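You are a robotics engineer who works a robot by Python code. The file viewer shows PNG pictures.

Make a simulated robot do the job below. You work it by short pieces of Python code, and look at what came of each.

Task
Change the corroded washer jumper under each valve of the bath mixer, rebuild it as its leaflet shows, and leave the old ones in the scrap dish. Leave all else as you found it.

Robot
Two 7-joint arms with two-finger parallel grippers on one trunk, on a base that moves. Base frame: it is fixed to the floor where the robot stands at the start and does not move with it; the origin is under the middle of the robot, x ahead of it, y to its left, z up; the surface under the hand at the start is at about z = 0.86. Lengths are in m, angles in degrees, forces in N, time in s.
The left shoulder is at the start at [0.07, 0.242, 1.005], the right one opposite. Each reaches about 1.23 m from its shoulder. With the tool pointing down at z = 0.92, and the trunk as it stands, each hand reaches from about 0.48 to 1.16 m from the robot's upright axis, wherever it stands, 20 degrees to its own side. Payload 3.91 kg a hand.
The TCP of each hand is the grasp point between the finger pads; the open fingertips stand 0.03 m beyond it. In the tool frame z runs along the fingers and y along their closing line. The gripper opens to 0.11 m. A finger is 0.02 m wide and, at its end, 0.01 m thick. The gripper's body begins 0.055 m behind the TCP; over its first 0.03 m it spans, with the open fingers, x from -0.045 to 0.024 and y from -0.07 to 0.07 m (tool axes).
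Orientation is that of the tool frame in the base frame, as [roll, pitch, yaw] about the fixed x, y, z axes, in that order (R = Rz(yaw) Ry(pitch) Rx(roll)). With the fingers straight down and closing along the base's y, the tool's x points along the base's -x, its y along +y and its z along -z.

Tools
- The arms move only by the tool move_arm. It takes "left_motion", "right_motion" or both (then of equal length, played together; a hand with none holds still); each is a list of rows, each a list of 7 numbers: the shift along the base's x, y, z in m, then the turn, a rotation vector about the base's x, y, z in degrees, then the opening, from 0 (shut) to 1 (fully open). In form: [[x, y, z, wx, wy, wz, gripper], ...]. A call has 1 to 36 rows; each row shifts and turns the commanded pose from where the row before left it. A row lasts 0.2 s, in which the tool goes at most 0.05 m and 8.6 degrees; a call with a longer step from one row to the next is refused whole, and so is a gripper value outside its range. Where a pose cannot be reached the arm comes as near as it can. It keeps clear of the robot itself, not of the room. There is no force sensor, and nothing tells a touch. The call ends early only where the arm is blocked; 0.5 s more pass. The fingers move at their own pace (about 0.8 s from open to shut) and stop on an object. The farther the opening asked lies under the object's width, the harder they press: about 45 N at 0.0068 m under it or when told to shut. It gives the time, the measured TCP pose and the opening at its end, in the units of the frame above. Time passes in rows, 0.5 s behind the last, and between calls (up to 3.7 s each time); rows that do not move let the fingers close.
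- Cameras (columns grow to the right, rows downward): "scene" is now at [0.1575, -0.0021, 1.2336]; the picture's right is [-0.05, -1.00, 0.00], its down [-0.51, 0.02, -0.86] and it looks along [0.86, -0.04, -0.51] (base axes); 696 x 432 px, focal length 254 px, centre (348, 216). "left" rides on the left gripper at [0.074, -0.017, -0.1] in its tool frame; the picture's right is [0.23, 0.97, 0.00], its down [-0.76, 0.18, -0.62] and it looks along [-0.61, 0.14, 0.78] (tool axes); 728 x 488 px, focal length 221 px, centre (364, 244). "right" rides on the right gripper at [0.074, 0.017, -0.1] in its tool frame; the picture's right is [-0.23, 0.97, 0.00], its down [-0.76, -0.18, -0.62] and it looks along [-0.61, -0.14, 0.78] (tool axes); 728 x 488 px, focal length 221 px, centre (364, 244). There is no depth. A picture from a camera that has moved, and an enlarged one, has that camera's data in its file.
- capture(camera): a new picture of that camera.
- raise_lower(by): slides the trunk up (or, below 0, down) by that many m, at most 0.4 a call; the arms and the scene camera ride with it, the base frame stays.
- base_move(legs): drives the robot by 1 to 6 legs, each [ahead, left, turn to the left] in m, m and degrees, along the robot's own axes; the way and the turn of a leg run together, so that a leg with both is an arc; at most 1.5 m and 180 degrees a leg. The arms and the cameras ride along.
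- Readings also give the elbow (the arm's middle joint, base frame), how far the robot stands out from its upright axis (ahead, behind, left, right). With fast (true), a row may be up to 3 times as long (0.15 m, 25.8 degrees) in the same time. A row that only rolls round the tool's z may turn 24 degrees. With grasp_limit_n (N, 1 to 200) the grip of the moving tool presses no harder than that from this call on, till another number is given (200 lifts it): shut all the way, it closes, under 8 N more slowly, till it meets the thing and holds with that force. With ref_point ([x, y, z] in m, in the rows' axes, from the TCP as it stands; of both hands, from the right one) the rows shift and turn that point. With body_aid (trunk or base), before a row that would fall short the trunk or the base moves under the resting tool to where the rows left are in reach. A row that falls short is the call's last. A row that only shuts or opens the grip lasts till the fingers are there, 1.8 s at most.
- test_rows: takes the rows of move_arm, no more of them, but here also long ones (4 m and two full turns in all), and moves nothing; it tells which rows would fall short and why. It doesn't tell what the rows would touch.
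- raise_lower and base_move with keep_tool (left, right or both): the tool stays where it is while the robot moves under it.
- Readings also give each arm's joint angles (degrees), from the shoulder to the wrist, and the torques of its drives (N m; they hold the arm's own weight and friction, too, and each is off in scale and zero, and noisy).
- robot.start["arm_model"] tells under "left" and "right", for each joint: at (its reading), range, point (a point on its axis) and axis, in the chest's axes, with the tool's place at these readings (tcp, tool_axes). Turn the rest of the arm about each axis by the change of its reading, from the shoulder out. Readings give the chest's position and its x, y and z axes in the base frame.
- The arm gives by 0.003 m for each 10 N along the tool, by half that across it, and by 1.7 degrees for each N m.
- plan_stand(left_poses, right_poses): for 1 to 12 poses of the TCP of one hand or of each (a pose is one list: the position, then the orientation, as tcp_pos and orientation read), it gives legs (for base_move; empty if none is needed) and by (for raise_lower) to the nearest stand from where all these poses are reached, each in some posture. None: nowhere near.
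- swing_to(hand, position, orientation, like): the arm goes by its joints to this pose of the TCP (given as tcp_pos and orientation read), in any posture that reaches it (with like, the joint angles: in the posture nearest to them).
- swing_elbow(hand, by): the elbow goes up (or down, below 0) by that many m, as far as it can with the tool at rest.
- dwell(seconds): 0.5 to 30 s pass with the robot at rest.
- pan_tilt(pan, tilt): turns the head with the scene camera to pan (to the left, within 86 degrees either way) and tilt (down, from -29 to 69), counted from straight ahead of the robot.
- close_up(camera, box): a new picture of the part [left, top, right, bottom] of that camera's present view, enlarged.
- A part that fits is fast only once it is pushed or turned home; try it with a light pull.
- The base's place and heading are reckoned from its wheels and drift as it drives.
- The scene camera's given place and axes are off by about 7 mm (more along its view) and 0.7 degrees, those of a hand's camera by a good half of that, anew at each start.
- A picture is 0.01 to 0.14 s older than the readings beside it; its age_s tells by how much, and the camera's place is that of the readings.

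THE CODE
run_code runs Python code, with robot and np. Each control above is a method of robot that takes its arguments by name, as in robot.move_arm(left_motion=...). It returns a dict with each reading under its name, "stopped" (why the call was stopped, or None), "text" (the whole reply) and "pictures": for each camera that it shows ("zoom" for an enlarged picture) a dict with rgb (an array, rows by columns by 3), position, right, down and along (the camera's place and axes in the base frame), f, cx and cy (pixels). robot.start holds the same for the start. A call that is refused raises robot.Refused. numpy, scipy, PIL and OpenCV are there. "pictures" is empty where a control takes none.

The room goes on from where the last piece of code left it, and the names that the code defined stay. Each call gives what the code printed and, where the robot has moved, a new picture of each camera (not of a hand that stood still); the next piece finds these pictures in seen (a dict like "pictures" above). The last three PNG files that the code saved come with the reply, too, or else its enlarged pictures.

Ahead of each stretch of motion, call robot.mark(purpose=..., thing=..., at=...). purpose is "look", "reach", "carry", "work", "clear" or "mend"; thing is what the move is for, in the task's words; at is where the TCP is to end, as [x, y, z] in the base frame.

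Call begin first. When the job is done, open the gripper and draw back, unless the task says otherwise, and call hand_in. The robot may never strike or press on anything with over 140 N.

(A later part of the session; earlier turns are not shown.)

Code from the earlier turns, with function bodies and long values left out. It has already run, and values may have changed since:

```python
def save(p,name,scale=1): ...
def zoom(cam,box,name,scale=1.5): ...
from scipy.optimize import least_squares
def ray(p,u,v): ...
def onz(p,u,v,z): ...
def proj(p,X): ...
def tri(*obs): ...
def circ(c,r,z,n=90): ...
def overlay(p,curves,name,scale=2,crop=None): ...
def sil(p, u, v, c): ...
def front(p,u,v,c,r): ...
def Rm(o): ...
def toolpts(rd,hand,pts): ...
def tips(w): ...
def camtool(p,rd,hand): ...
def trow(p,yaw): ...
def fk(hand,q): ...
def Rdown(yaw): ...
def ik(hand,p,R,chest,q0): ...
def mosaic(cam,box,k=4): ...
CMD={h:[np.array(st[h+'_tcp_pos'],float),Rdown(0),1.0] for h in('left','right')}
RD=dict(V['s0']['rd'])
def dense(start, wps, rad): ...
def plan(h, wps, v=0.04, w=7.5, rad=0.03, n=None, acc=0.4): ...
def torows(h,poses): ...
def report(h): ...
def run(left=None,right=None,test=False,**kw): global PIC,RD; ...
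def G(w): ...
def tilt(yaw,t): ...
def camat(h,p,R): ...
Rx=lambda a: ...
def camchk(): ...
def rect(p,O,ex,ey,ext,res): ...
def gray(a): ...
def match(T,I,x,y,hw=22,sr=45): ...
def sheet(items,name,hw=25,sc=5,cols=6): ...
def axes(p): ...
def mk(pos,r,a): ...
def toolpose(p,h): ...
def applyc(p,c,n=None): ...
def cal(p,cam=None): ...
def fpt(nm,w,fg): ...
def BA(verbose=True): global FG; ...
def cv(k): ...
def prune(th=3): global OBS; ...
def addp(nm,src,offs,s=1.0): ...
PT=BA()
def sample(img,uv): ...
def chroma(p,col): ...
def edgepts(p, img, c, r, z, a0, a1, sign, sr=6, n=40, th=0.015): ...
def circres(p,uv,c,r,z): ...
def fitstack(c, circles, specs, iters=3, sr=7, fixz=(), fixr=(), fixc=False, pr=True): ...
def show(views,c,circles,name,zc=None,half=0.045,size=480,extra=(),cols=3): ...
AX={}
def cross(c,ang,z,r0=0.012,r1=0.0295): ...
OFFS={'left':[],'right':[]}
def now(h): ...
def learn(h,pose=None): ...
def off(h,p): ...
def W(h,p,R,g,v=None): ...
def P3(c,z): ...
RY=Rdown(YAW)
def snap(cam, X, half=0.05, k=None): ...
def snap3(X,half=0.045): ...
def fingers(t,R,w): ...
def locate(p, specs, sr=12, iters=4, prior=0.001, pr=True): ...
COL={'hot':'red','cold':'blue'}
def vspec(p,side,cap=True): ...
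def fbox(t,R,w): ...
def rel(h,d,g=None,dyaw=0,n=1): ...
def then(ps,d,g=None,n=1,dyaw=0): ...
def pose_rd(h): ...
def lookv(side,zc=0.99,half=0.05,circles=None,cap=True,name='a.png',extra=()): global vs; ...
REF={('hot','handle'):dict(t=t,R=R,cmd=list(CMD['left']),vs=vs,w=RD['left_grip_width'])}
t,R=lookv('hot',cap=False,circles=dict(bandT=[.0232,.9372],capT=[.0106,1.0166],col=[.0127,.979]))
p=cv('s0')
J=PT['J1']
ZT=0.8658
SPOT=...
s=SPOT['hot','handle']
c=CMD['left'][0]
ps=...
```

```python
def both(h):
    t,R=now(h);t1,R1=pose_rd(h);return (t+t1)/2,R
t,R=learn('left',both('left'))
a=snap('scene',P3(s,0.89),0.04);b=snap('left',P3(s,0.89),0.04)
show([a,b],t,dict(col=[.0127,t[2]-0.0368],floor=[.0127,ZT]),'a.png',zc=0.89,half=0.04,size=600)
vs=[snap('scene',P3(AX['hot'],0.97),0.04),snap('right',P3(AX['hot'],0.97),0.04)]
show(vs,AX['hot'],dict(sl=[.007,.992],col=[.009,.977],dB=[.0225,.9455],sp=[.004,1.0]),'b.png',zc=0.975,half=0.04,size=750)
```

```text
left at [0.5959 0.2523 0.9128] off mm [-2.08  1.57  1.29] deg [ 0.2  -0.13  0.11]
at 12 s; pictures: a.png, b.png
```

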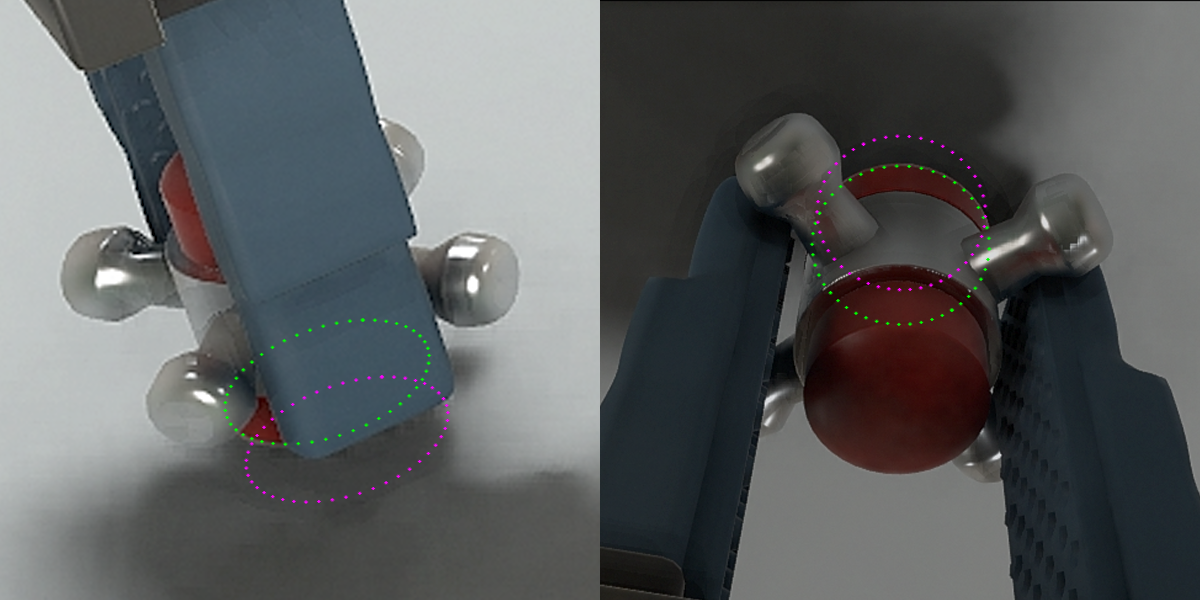

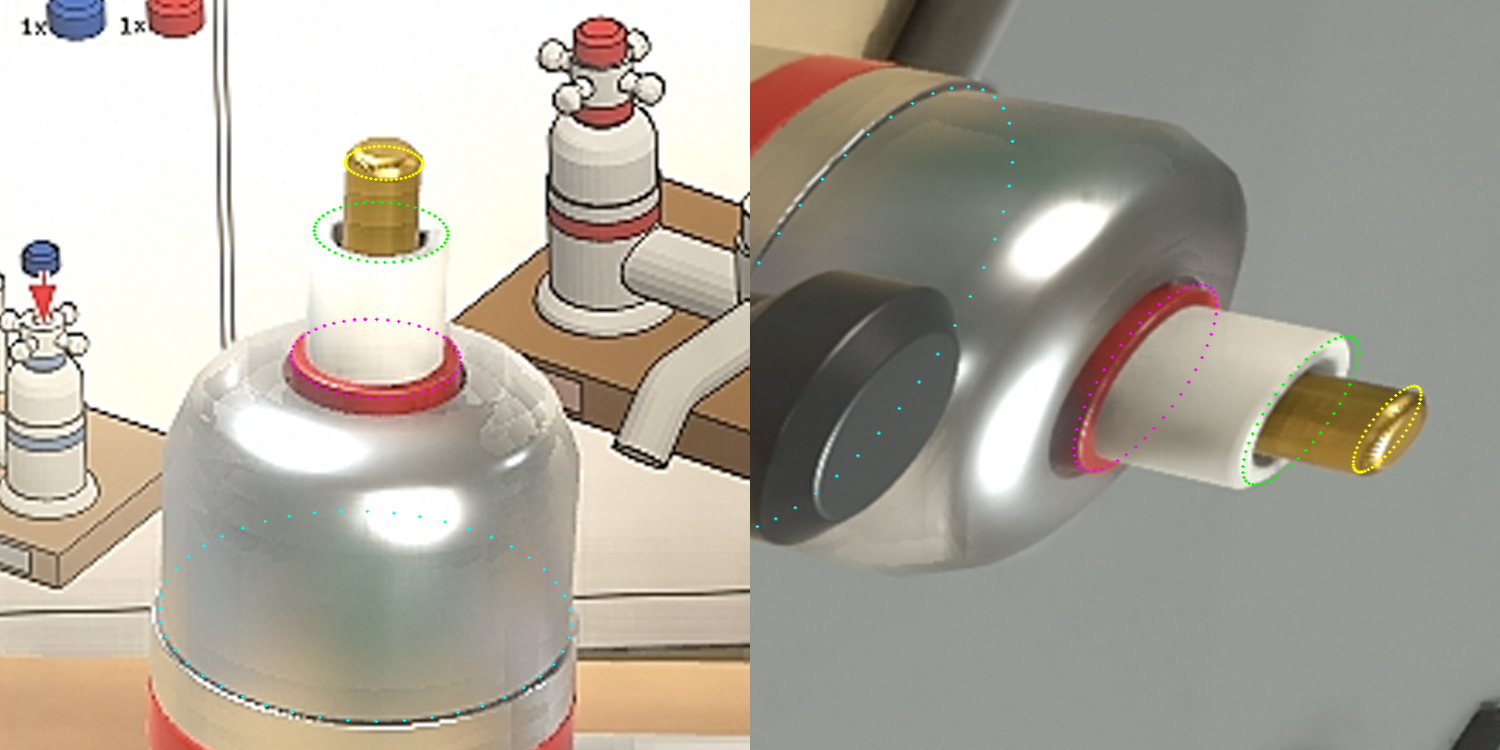

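```python
PLACED={}
ps=rel('left',[0,0,-0.006]);ps=then(ps,[0,0,-0.0025]);ps=then(ps,[0,0,-0.001]);ps=then(ps,[0,0,0])
run(left=ps)
PLACED['hot','handle']=dict(cmd=list(CMD['left']),pose=both('left'),img=snap('left',P3(s,0.89),0.04))
robot.mark(purpose='clear',thing='hot valve handle',at=P3(s,0.96).tolist())
run(left=rel('left',[0,0,0],G(.055)))
PLACED['hot','handle']['img_open']=snap('left',P3(s,0.89),0.04)
robot.mark(purpose='reach',thing='hot valve dome cover',at=P3(AX['hot'],0.98).tolist())
c=CMD['left'][0]
ps=plan('left',[(c+[0,0,0.10],CMD['left'][1],G(.055),0.03),W('left',P3(AX['hot']+[0,0.05],1.065),RY,G(.066)),W('left',P3(AX['hot'],1.045),RY,G(.066),0.025),W('left',P3(AX['hot'],0.98),RY,G(.066),0.02)],rad=[0.05,0.03,0.02])
run(left=ps)
a=PLACED['hot','handle'];show([a['img'],a['img_open']],a['pose'][0],dict(col=[.0127,ZT+0.001]),'a.png',zc=0.89,half=0.04,size=600)
```

```text
left tcp [0.5956 0.2507 0.9036] err mm [-2.4 -0.   1.6] rot err [-0.01 -0.01 -0.05] w 0.03 elbow [0.367, 0.6955, 1.0476] tq [31.08, -3.39, 15.42, -3.67, 0.22, -0.12, 0.07]
t 12.7 rows 4 chest [0.0074, -0.001, 1.0036]
left tcp [0.5956 0.2509 0.9035] err mm [-2.4  0.2  1.5] rot err [ 0.06  0.06 -0.05] w 0.055 elbow [0.367, 0.6955, 1.0476] tq [30.68, -2.58, 13.87, -3.5, 0.19, -0.1, 0.04]
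t 13.5 rows 1 chest [0.0074, -0.0011, 1.0036]
left tcp [ 0.648  -0.0741  0.9801] err mm [-1.8  0.3  2.4] rot err [ 0.26 -0.23  0.19] w 0.0658 elbow [0.5628, 0.4252, 1.1321] tq [44.13, 1.02, 16.27, -6.02, 0.31, 0.06, 0.05]
t 17.3 rows 17 chest [0.0087, -0.0047, 1.0032]
at 17 s; pictures: scene, left, a.png
```

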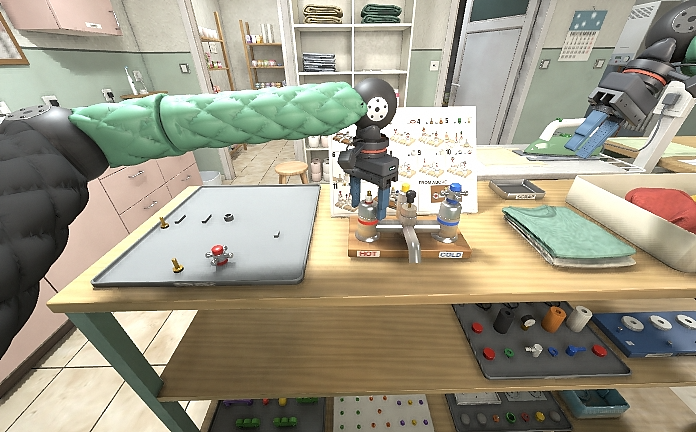

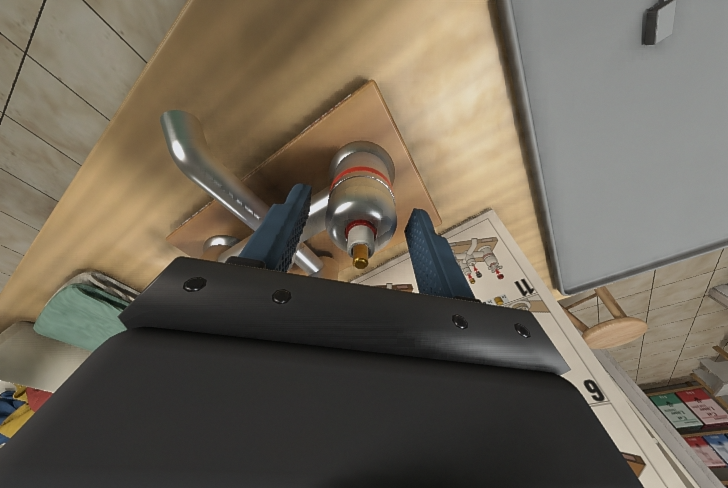

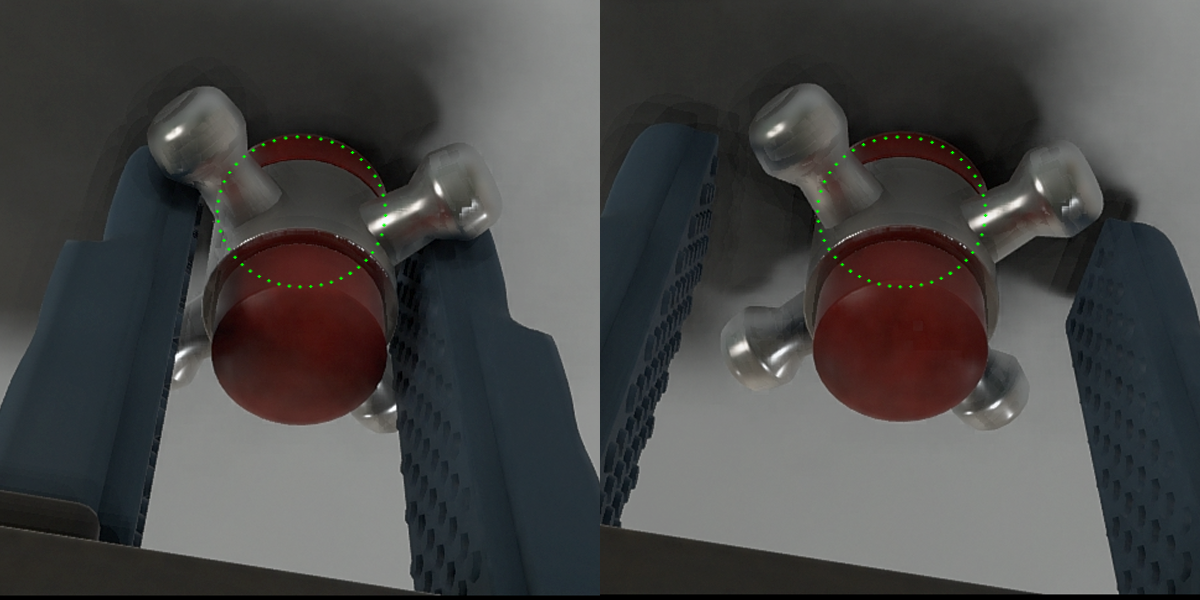

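```python
def vspec(p,side,cap=True,collar=False):
    im=chroma(p,COL[side]);c=AX[side]
    s=[(im,c,.0232,.9372,-65,65,1),(im,c,.0232,.9294,-65,65,-1)]
    if cap: s+=[(im,c,.0106,1.0166,100,260,-1),(im,c,.0127,.979,-40,40,-1),(im,c,.0105,1.005,-70,70,-1)]
    return s
t,R=lookv('hot',zc=0.965,cap=False,circles=dict(bandT=[.0232,.9372],sl=[.007,.9915],col=[.009,.977],sp=[.004,1.0]))
z=snap('scene',P3(s,0.88),0.04);show([z],s,dict(col=[.0127,ZT+.001]),'b.png',zc=0.88,half=0.05)
```

```text
shift mm [ 0.05 -0.08 -0.05] [39, 40] med px 0.24
shift mm [-1.4  -0.41 -3.08] [40, 40] med px 0.25
shift mm [-0.11 -0.13 -0.04] [26, 31] med px 0.26
hand [ 0.6467 -0.0746  0.978 ] read [0.648, -0.0741, 0.9801] axis in tool [-0.0002  0.0001  0.025 ] off [-3.09 -0.21  0.36]
at 17 s; pictures: a.png, b.png
```

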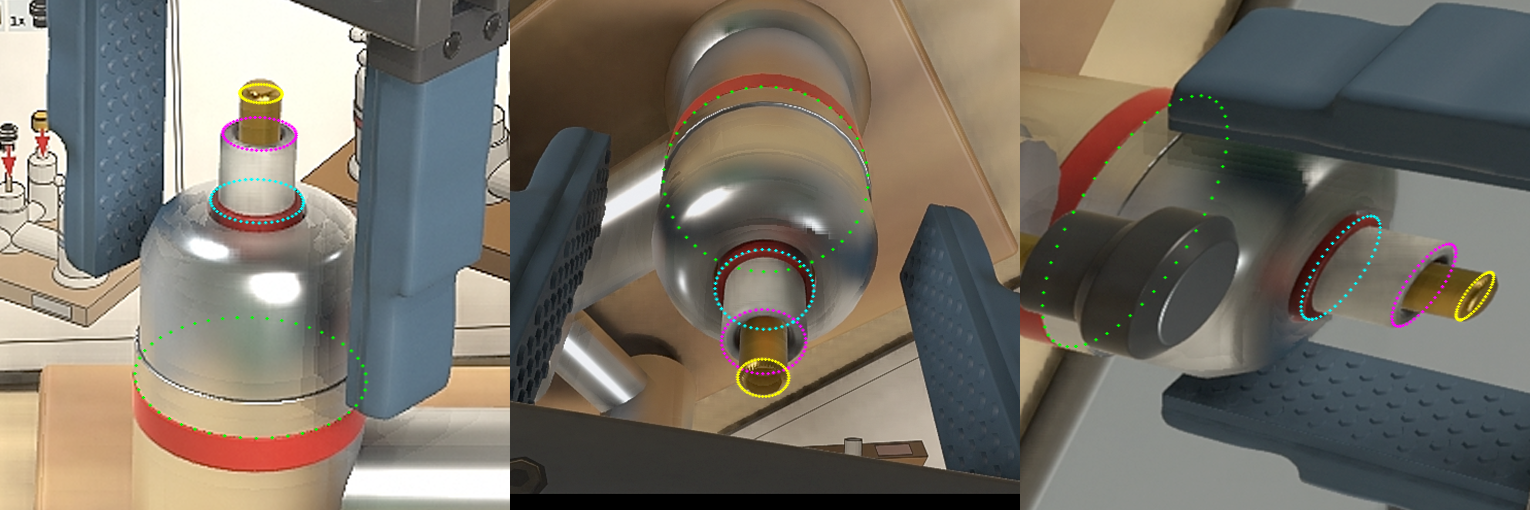

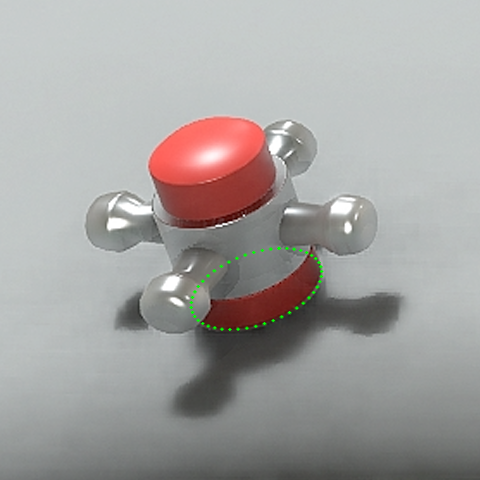

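```python
def locate(p,specs,sr=12,iters=4,prior=(0.001,0.001,0.0001),pr=True,d0=np.zeros(3)):
    d=np.array(d0,float);prior=np.array(prior)
    def sh(d): q=dict(p);q['position']=p['position']+d;return q
    for it in range(iters):
        E=[edgepts(sh(d),img,c,r,z,a0,a1,sg,sr=max(sr/(it+1),3)) for img,c,r,z,a0,a1,sg in specs]
        f=lambda d:np.concatenate([circres(sh(d),e,*s[1:4]) for s,e in zip(specs,E) if len(e)]+[(d-d0)/prior*1.5])
        s_=least_squares(f,d,loss=lambda z:np.vstack([np.where(np.arange(len(z))<len(z)-3,np.log1p(z),z),np.where(np.arange(len(z))<len(z)-3,1/(1+z),1),np.where(np.arange(len(z))<len(z)-3,-1/(1+z)**2,0)]),x_scale=1e-3);d=s_.x
    if pr: print('shift mm',np.round(d*1e3,2),[len(e) for e in E],'med px',round(float(np.median(np.abs(s_.fun))),2))
    return d,sh(d)
def lookv(side,zc=0.99,half=0.05,circles=None,cap=False,name='a.png',extra=(),h='left',c=None):
    global vs
    vs=snap3(P3(AX[side],zc),half);t,R=now(h);tb,_=both(h);i=1 if h=='left' else 2
    out=[locate(p,vspec(p,side,cap),sr=14,d0=(tb-t) if j==i else np.zeros(3),pr=False) for j,p in enumerate(vs)];vs=[o[1] for o in out]
    print('shifts mm',[np.round(o[0]*1e3,1).tolist() for o in out])
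    t=t+out[i][0];print('hand',np.round(t,4),'read',np.round(tb,4),'axis in tool',np.round(R.T@(P3(AX[side],t[2]-0.025)-t),4),'off',np.round((t-CMD[h][0])*1e3,2))
    show(vs,AX[side] if c is None else c,circles if circles is not None else dict(bandT=[.0232,.9372]),name,zc=zc,half=half,size=510,extra=extra);return t,R
t,R=lookv('hot',zc=0.965)
learn('left',(t,R))
d=P3(AX['hot'],t[2])-t
ps=rel('left',d,G(.056));ps=then(ps,[0,0,0],0)
run(left=ps)
t,R=lookv('hot',zc=0.965,name='b.png')
REF['hot','dome']=dict(t=t,R=R,cmd=list(CMD['left']),vs=vs,w=RD['left_grip_width'])
robot.mark(purpose='work',thing='hot valve dome cover',at=P3(AX['hot'],0.986).tolist())
run(left=rel('left',[0,0,0.006],n=3))
t,R=lookv('hot',zc=0.965,name='c.png',circles=dict(dB=[.0225,.9455]))
```

```text
shifts mm [[-0.0, -0.1, -0.0], [-2.1, 0.1, -0.5], [-0.1, -0.2, -0.0]]
hand [ 0.646  -0.0741  0.9806] read [ 0.6481 -0.0742  0.9806] axis in tool [-0.001   0.0003  0.025 ] off [-3.78  0.28  2.92]
left at [ 0.646  -0.0741  0.9806] off mm [-3.78  0.28  2.92] deg [ 0.31 -0.21  0.28]
left tcp [ 0.6494 -0.0759  0.9796] err mm [-1.4 -1.   1.9] rot err [ 0.06 -0.    0.29] w 0.0438 elbow [0.5673, 0.4231, 1.1313] tq [42.6, 1.24, 17.1, -4.98, 0.43, 0.1, 0.04]
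t 18.4 rows 2 chest [0.0084, -0.0047, 1.0032]
shifts mm [[-0.1, -0.0, -0.0], [-1.1, 1.0, 0.0], [-0.1, -0.1, -0.0]]
hand [ 0.6477 -0.0752  0.9795] read [ 0.6491 -0.0761  0.9795] axis in tool [ 0.0009 -0.0001  0.025 ] off [-3.06 -0.32  1.86]
left tcp [ 0.6475 -0.0753  0.9852] err mm [-3.3 -0.4  1.5] rot err [ 0.06 -0.    0.29] w 0.0438 elbow [0.5657, 0.4223, 1.1363] tq [42.85, 1.2, 16.05, -5.7, 0.29, -0.03, 0.04]
t 19.3 rows 3 chest [0.0084, -0.0048, 1.0032]
shifts mm [[-0.1, -0.0, -0.0], [-0.6, -0.6, 0.7], [-0.2, -0.1, -0.0]]
hand [ 0.6474 -0.0757  0.9845] read [ 0.6478 -0.0752  0.9845] axis in tool [0.001  0.0004 0.025 ] off [-3.34 -0.75  0.83]
at 19 s; pictures: scene, left, a.png, b.png, c.png
```

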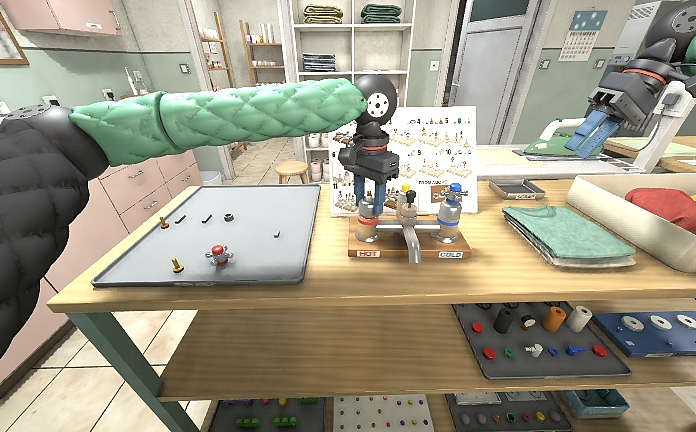

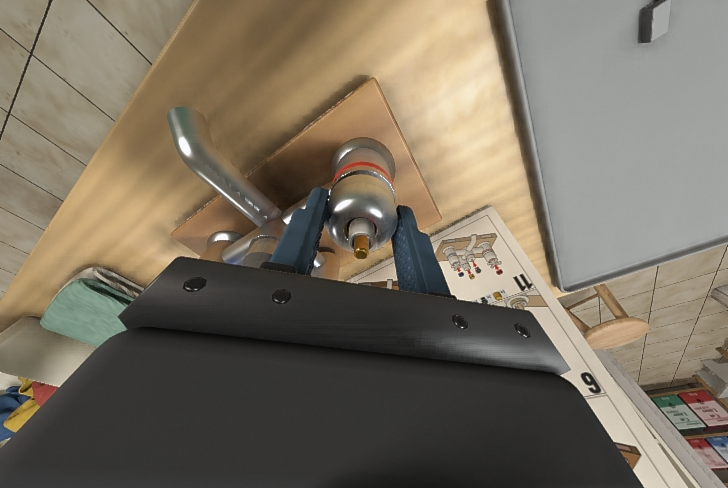

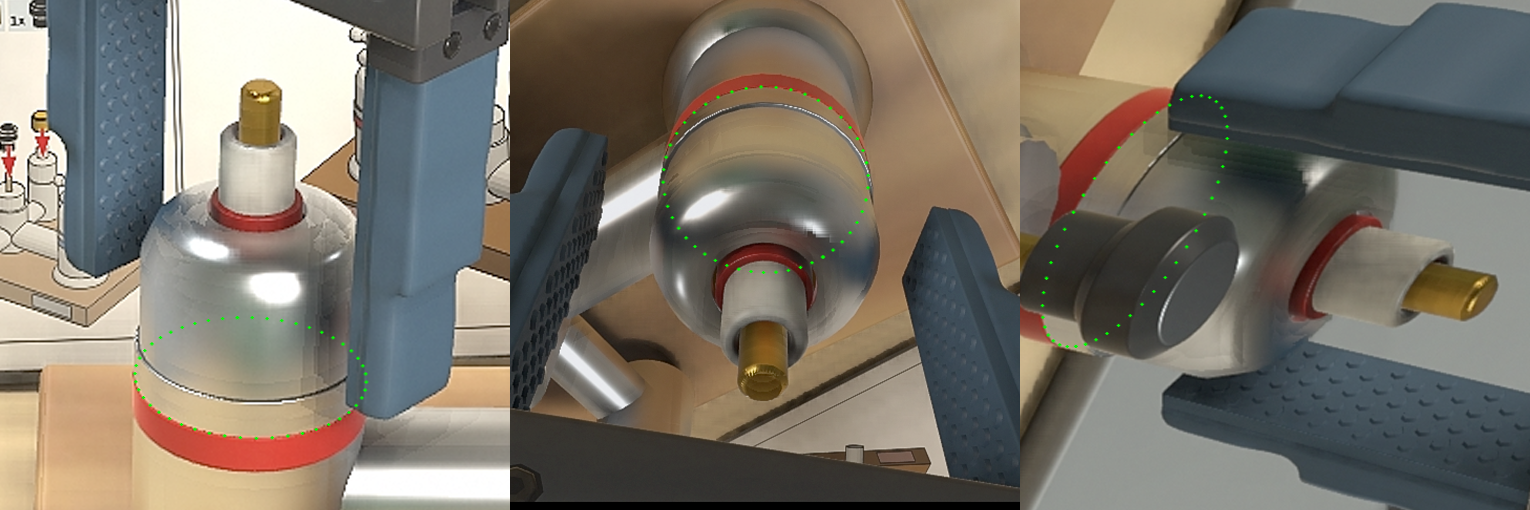

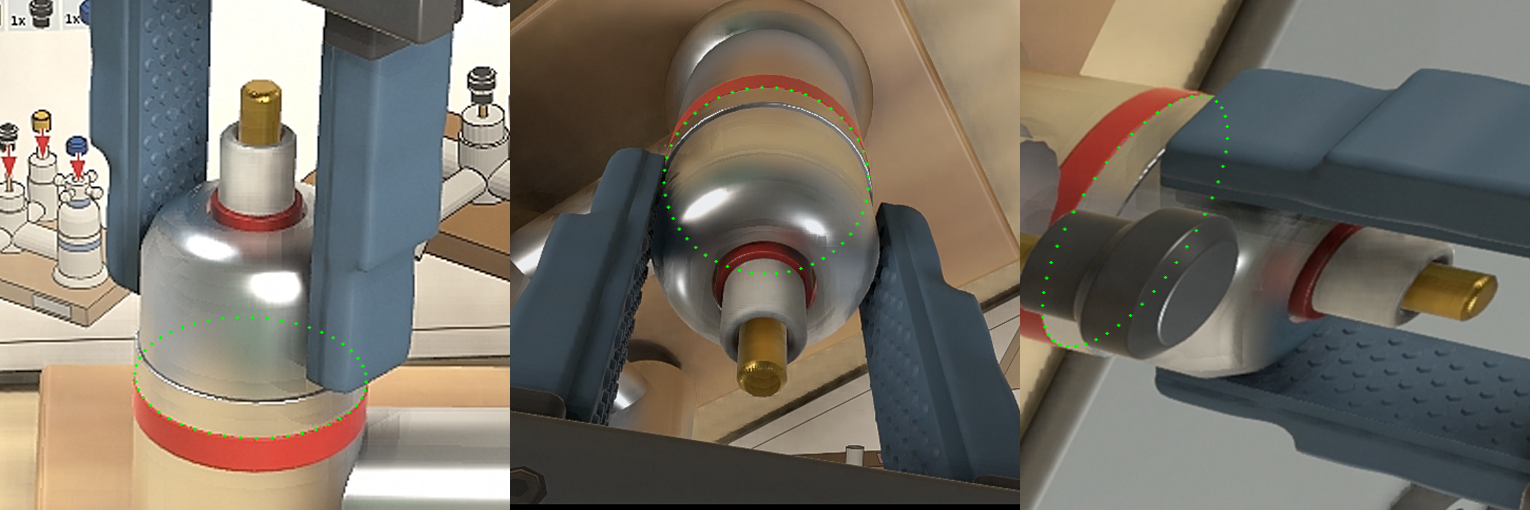

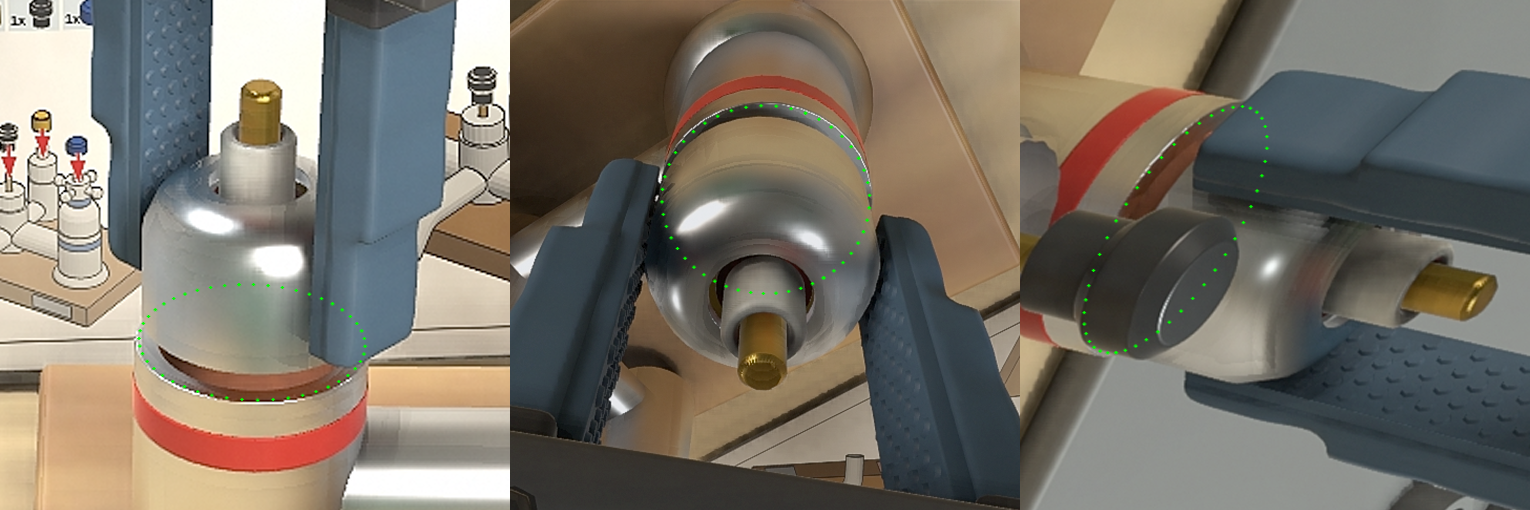

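```python
def to_tray(key,thing,ztcp,lift,gopen,zvia=1.0,half=0.04):
    s=SPOT[key];c=CMD['left'][0];g=CMD['left'][2]
    robot.mark(purpose='carry',thing=thing,at=P3(s,ztcp).tolist())
    wp=[(c+[0,0,lift+0.02],CMD['left'][1],g,0.02)]
    if key[0]=='cold': wp+=[W('left',P3(AX['hot']+[-0.01,0.03],c[2]+lift+0.02),RY,g)]
    wp+=[W('left',P3(s,zvia),RY,g),W('left',P3(s,ztcp+0.004),RY,g,0.025)]
    run(left=plan('left',wp,rad=[0.02]+[0.05]*(len(wp)-2)))
    t,R=learn('left',both('left'))
    ps=rel('left',[0,0,ztcp-0.0004-t[2]],n=2);run(left=ps)
    PLACED[key]=dict(cmd=list(CMD['left']),pose=both('left'),img=snap('left',P3(s,ztcp-0.015),half))
    robot.mark(purpose='clear',thing=thing,at=P3(s,ztcp).tolist())
    run(left=rel('left',[0,0,0],gopen))
    a=PLACED[key];a['img_open']=snap('left',P3(s,ztcp-0.015),half);a['sc']=snap('scene',P3(s,ztcp-0.015),half);a['gopen']=gopen
    show([a['img'],a['img_open'],a['sc']],a['pose'][0],{},'a.png',zc=ztcp-0.015,half=half,size=500,extra=[P3(a['pose'][0],ZT)])
to_tray(('hot','dome'),'hot valve dome cover',0.8998,0.06,G(.062))
vs=[snap('scene',P3(AX['hot'],0.97),0.04),snap('right',P3(AX['hot'],0.97),0.04)]
show(vs,AX['hot'],dict(col=[.009,.977],dB=[.0225,.9455]),'b.png',zc=0.97,half=0.04,size=750)
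```

```text
left tcp [0.5947 0.1797 0.9045] err mm [-2.4  1.2  2. ] rot err [ 0.14 -0.05  0.11] w 0.0438 elbow [0.4216, 0.6541, 1.0567] tq [35.15, -2.27, 15.19, -4.23, 0.3, 0.08, 0.12]
t 22.7 rows 15 chest [0.0076, -0.0032, 1.0046]
left at [0.5946 0.1794 0.9052] off mm [-2.49  0.91  2.75] deg [ 0.15 -0.05  0.05]
left tcp [0.5934 0.179  0.9002] err mm [-3.7  0.5  3.5] rot err [ 0.13 -0.19  0.11] w 0.0438 elbow [0.4205, 0.6492, 1.0614] tq [33.63, -2.06, 13.0, -3.44, 0.37, 0.21, 0.14]
t 23.5 rows 2 chest [0.0067, -0.0027, 1.0074]
left tcp [0.593  0.1802 0.8975] err mm [-4.1  1.7  0.8] rot err [ 0.2  -0.13  0.11] w 0.0617 elbow [0.4222, 0.654, 1.061] tq [34.1, -2.05, 14.49, -4.23, 0.18, -0.2, 0.09]
t 24.4 rows 1 chest [0.0069, -0.0027, 1.0073]
at 24 s; pictures: scene, left, a.png, b.png
```

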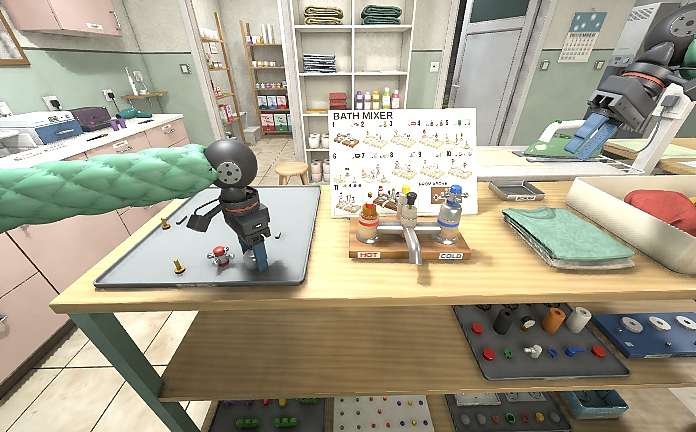

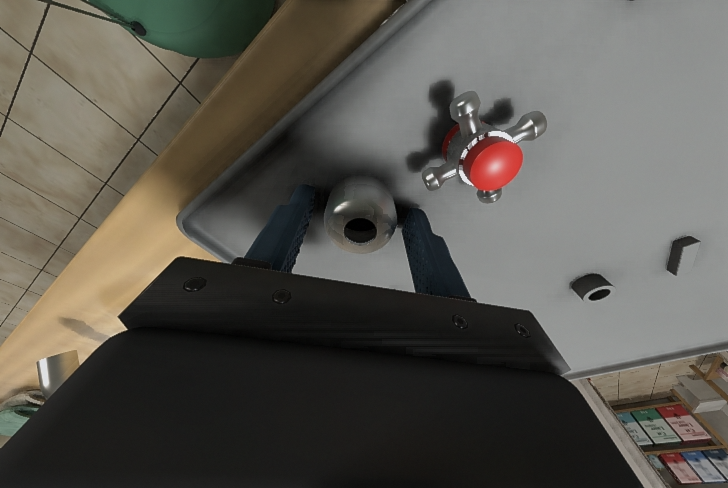

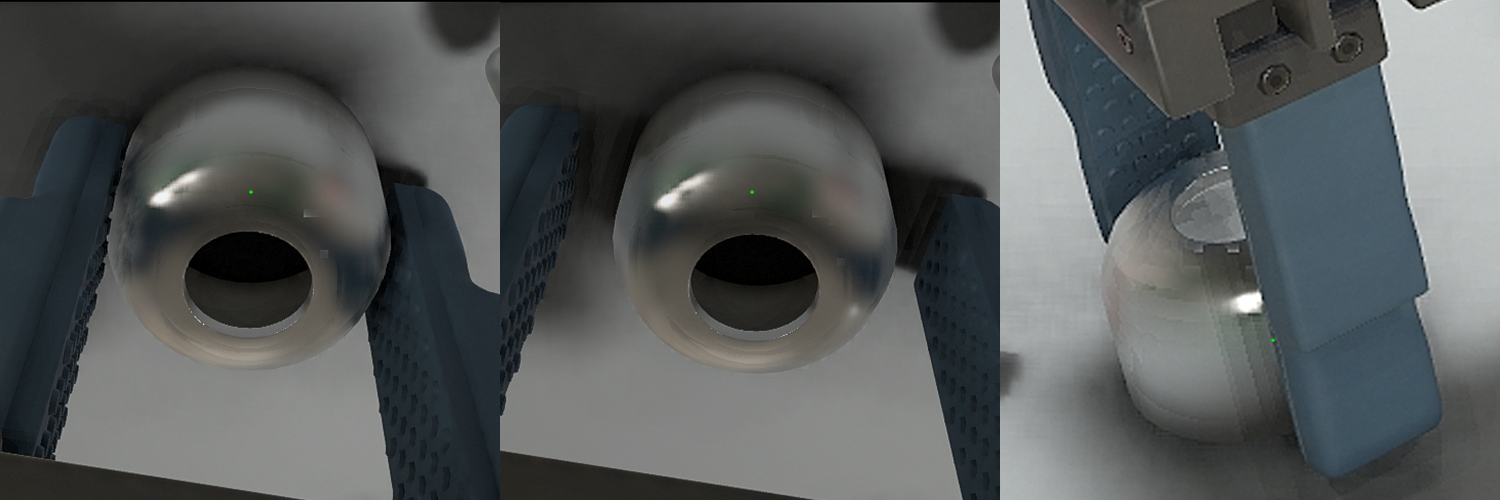

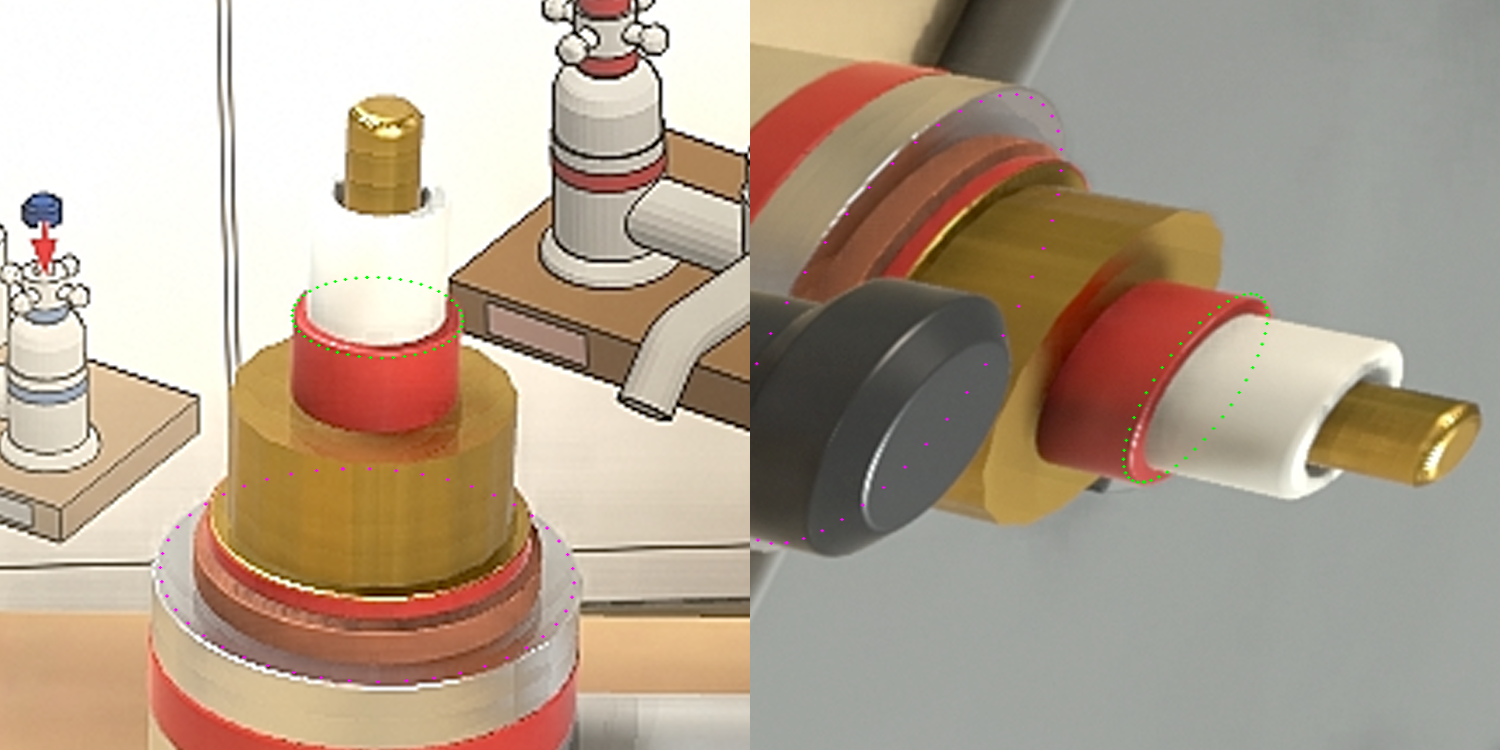

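```python
vs=[locate(p,vspec(p,'hot',False))[1] for p in vs]
HW=dict(body=[.0225,.9453],ringB=[.0185,.9453],ringT=[.0185,.9488],flT=[.0172,.952],hexT=[.0153,.9675],col=[.009,.9775])
show(vs,AX['hot'],HW,'b.png',zc=0.96,half=0.03,size=760)
HOT_HEAD_REF=vs
```

```text
shift mm [ 0.08 -0.03 -0.  ] [40, 40] med px 0.24
shift mm [-0.15 -0.15 -0.  ] [26, 30] med px 0.23
at 24 s; pictures: b.png
```

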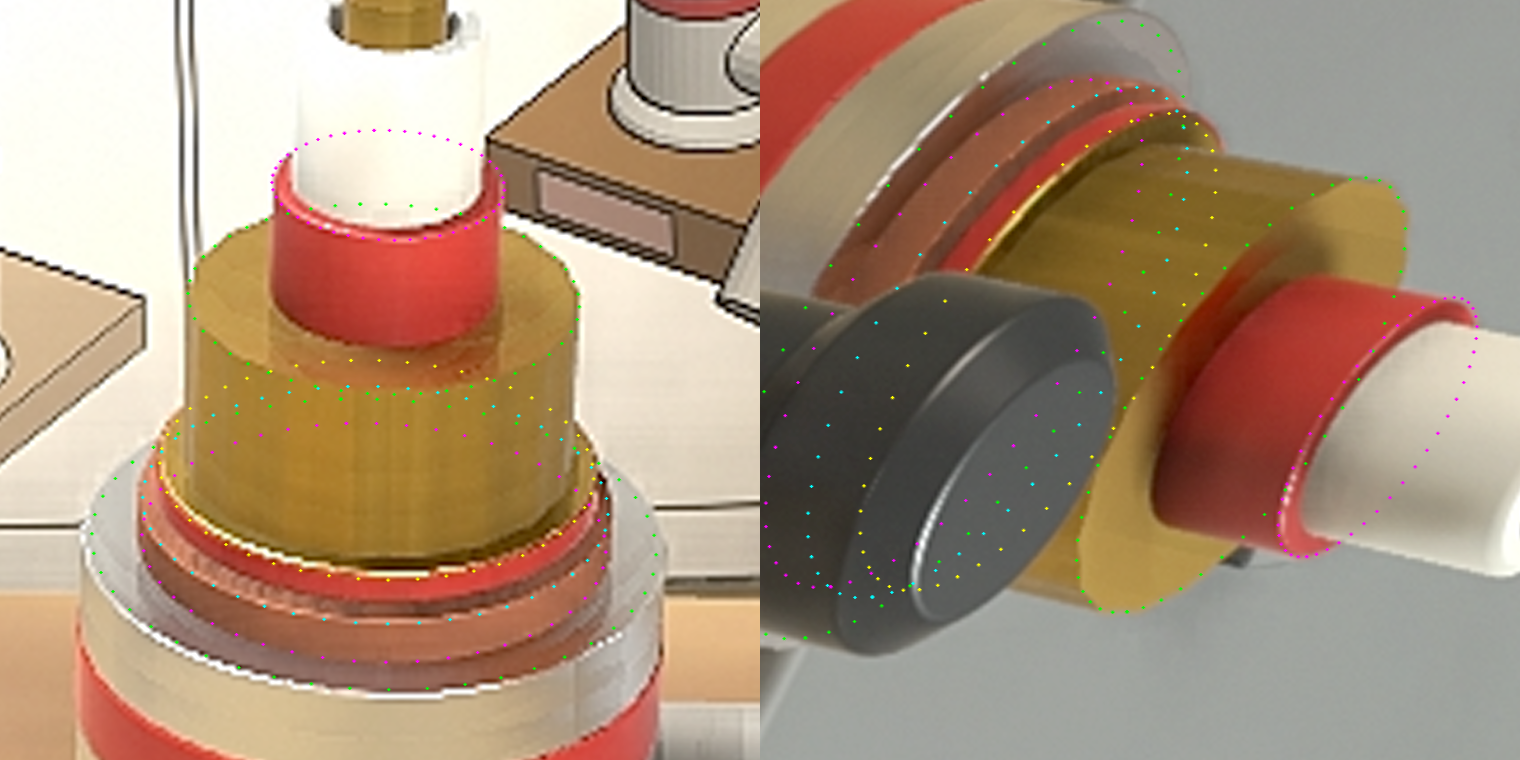

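```python
def to_valve(side,thing,ztcp,gopen,ztop=1.045,R=None):
    R=RY if R is None else R;c=CMD['left'][0];A=AX[side]
    robot.mark(purpose='reach',thing=thing,at=P3(A,ztcp).tolist())
    wp=[(c+[0,0,0.10],CMD['left'][1],CMD['left'][2],0.03)]
    if side=='cold': wp+=[W('left',P3(AX['hot']+[-0.01,0.05],1.07),R,gopen),W('left',P3(A+[0,0.04],ztop+0.02),R,gopen)]
    else: wp+=[W('left',P3(A+[0,0.05],ztop+0.02),R,gopen)]
    wp+=[W('left',P3(A,ztop),R,gopen,0.025),W('left',P3(A,ztcp),R,gopen,0.02)]
    run(left=plan('left',wp,rad=[0.05]+[0.03]*(len(wp)-3)+[0.02]))
to_valve('hot','hot valve headwork',0.9855,G(.052))
t,R=lookv('hot',zc=0.965,circles=dict(hexT=[.0153,.9675],col=[.009,.9775],sp=[.004,1.0]));learn('left',(t,R));
```

```text
left tcp [ 0.6465 -0.0758  0.9836] err mm [-4.2 -0.9  1. ] rot err [ 0.01 -0.17  0.28] w 0.053 elbow [0.5671, 0.426, 1.1369] tq [43.5, 0.71, 15.84, -5.1, 0.32, -0.02, 0.15]
t 27.8 rows 15 chest [0.0082, -0.0052, 1.0063]
shifts mm [[-0.1, -0.0, -0.0], [-1.3, 0.1, -0.1], [-0.1, -0.1, -0.0]]
hand [ 0.6457 -0.0747  0.9837] read [ 0.6467 -0.0753  0.9837] axis in tool [-0.0007  0.001   0.025 ] off [-5.01  0.2   1.08]
left at [ 0.6457 -0.0747  0.9837] off mm [-5.01  0.2   1.08] deg [ 0.12 -0.32  0.35]
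at 28 s; pictures: scene, left, a.png
```

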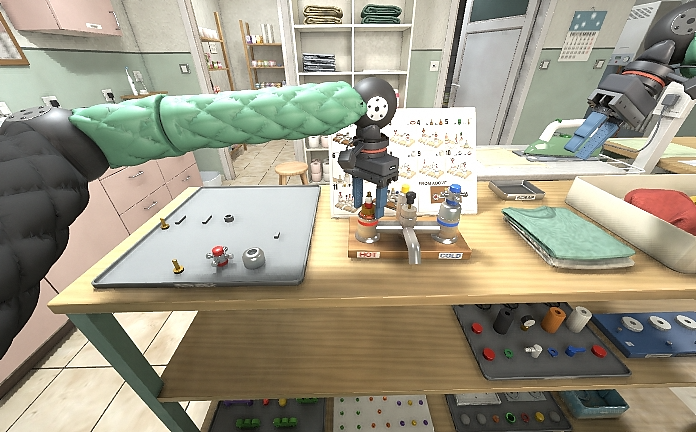

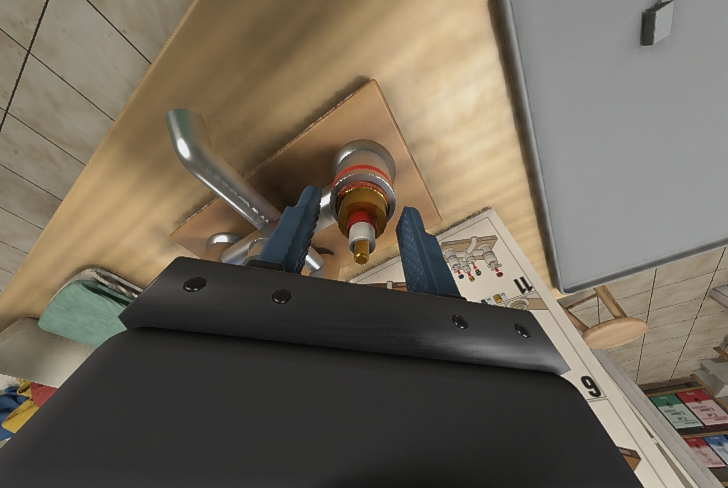

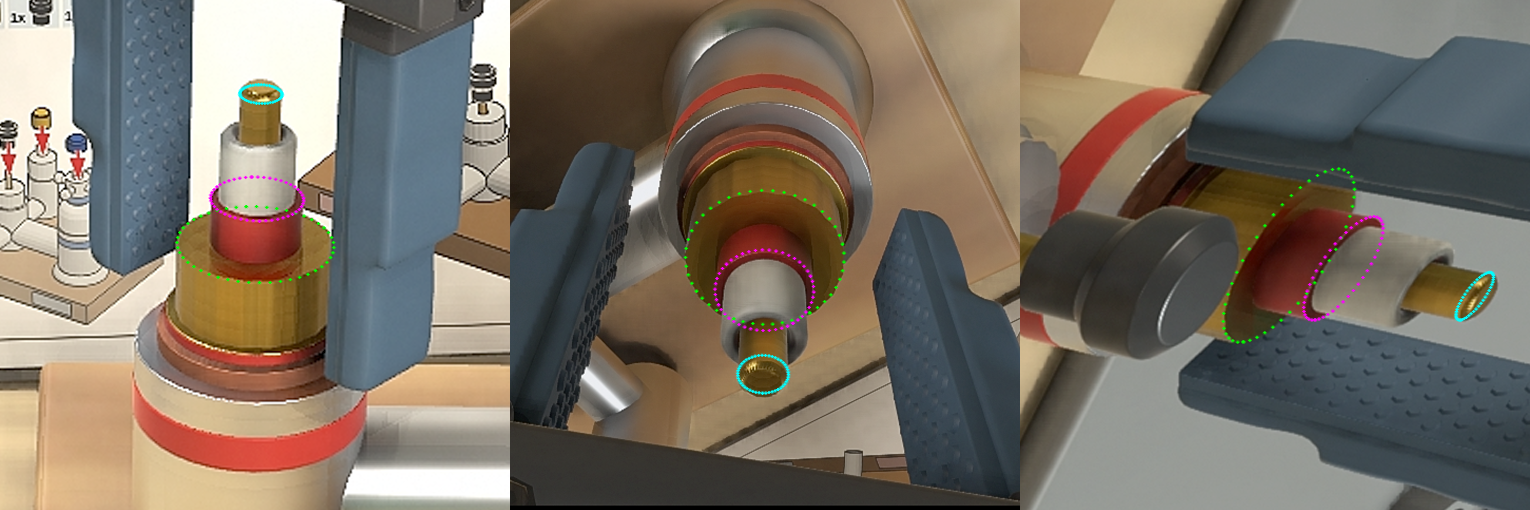

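```python
def grip_at(side,key,t,z,gpre,half=0.05,zc=0.965):
    d=P3(AX[side],z)-t
    ps=rel('left',d,gpre);ps=then(ps,[0,0,0],0);run(left=ps)
    t,R=lookv(side,zc=zc,name='b.png',half=half)
    REF[side,key]=dict(t=t,R=R,cmd=list(CMD['left']),vs=vs,w=RD['left_grip_width'],tq=RD['left_joint torques']);return t,R
t,R=grip_at('hot','head',t,0.9853,G(.044))
robot.mark(purpose='work',thing='hot valve headwork',at=P3(AX['hot'],0.991).tolist())
run(left=rel('left',[0,0,0.006],n=3))
t,R=lookv('hot',zc=0.965,name='c.png',circles=dict(hexT=[.0153,.9675],col=[.009,.9775]))
```

```text
left tcp [ 0.6491 -0.0739  0.9841] err mm [-2.9  0.9 -0.1] rot err [0.17 0.1  0.08] w 0.0302 elbow [0.5679, 0.4235, 1.1351] tq [44.54, 1.45, 16.02, -5.23, 0.28, -0.27, 0.11]
t 28.7 rows 2 chest [0.0081, -0.0053, 1.0063]
shifts mm [[0.1, 0.1, -0.0], [-1.1, 0.3, -0.6], [0.0, -0.1, -0.0]]
hand [ 0.6475 -0.0748  0.9846] read [ 0.6489 -0.0745  0.9847] axis in tool [ 0.0003 -0.0002  0.025 ] off [-4.49  0.08  0.42]
left tcp [ 0.6498 -0.076   0.9852] err mm [-2.2 -1.2 -5. ] rot err [ 0.32  0.23 -0.32] w 0.0302 elbow [0.5679, 0.4235, 1.1351] tq [52.95, 3.12, 25.41, -9.04, 0.35, -0.16, 0.37]
t 29.7 rows 3 chest [0.0105, -0.0041, 1.0071]
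shifts mm [[-1.7, -0.0, -0.0], [-2.3, 0.7, -0.3], [-1.7, 2.2, 0.0]]
hand [ 0.6473 -0.0747  0.9854] read [ 0.6497 -0.0757  0.9855] axis in tool [ 0.0001 -0.0001  0.025 ] off [-4.74  0.16 -4.78]
at 30 s; pictures: scene, left, b.png, c.png
```

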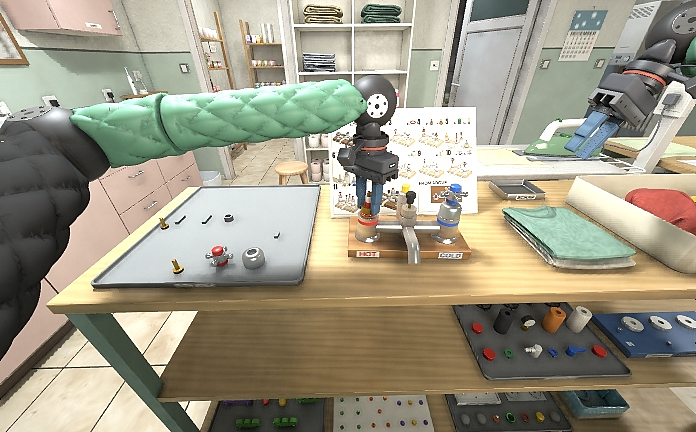

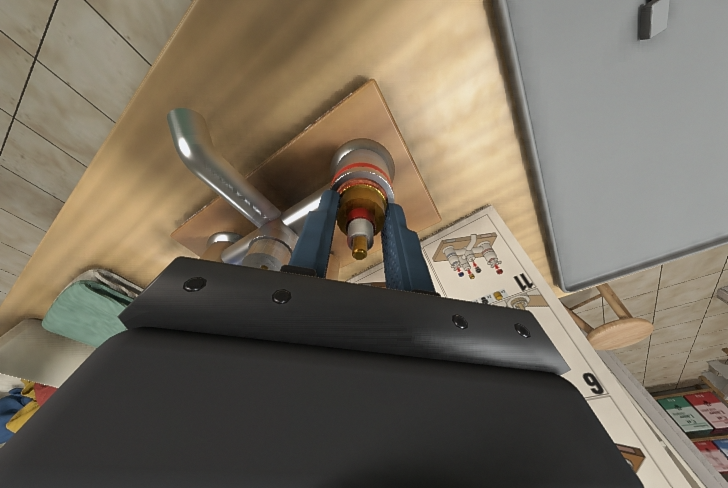

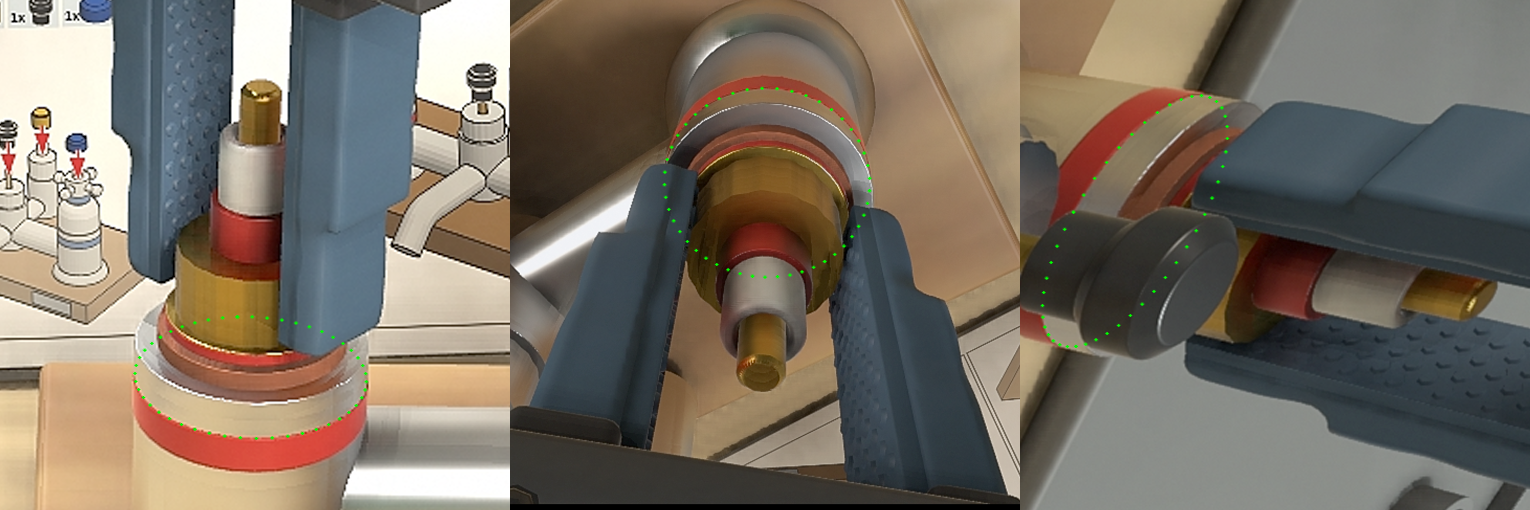

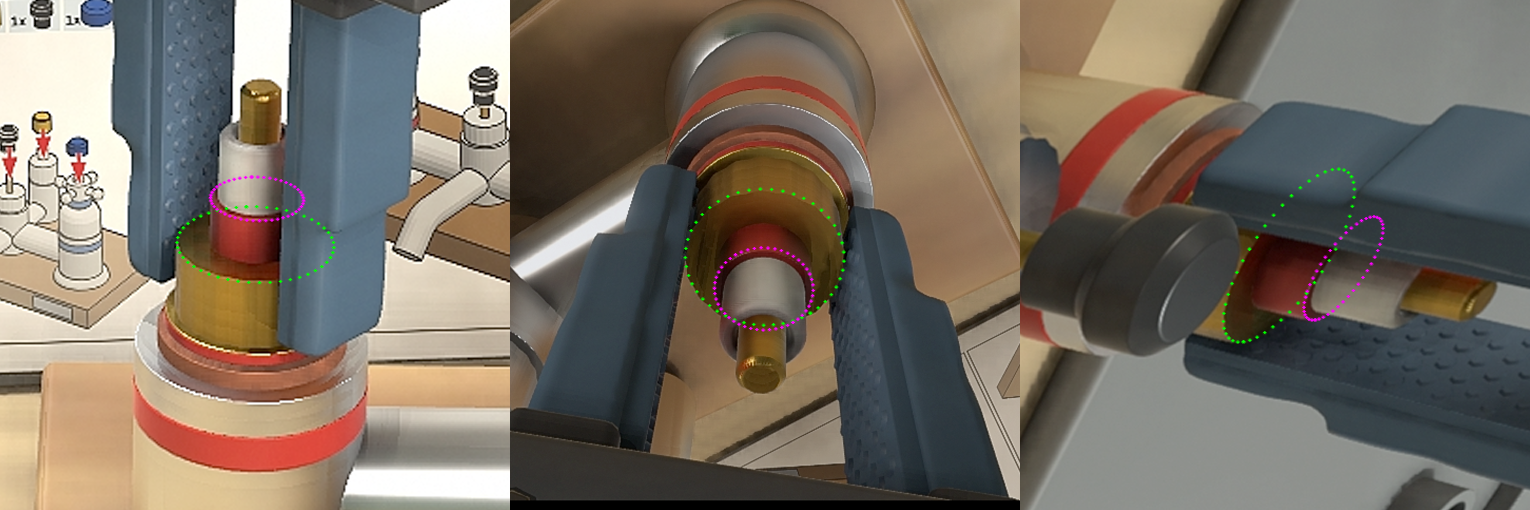

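```python
robot.mark(purpose='work',thing='hot valve headwork',at=P3(AX['hot'],0.986).tolist())
ps=rel('left',[0,0,-0.0045],n=1);ps=then(ps,[0,0,0],n=5,dyaw=30)
run(left=ps)
t,R=lookv('hot',zc=0.965,name='c.png',circles=dict(hexT=[.0153,.9675],col=[.009,.9775]))
```

```text
left tcp [ 0.6494 -0.076   0.9851] err mm [-2.6 -1.2 -0.6] rot err [0.1  0.17 0.18] w 0.0302 elbow [0.5572, 0.4224, 1.1539] tq [46.25, 0.94, 18.16, -7.77, 0.06, 0.38, -0.02]
t 31.3 rows 6 chest [0.0092, -0.0029, 1.0022]
shifts mm [[-1.2, -0.2, -0.0], [-1.1, 0.5, -0.7], [-0.4, -0.5, -0.0]]
hand [ 0.6472 -0.0744  0.9857] read [ 0.6488 -0.0755  0.9857] axis in tool [ 0.     -0.0001  0.025 ] off [-4.82  0.42  0.01]
at 31 s; pictures: scene, left, c.png
```

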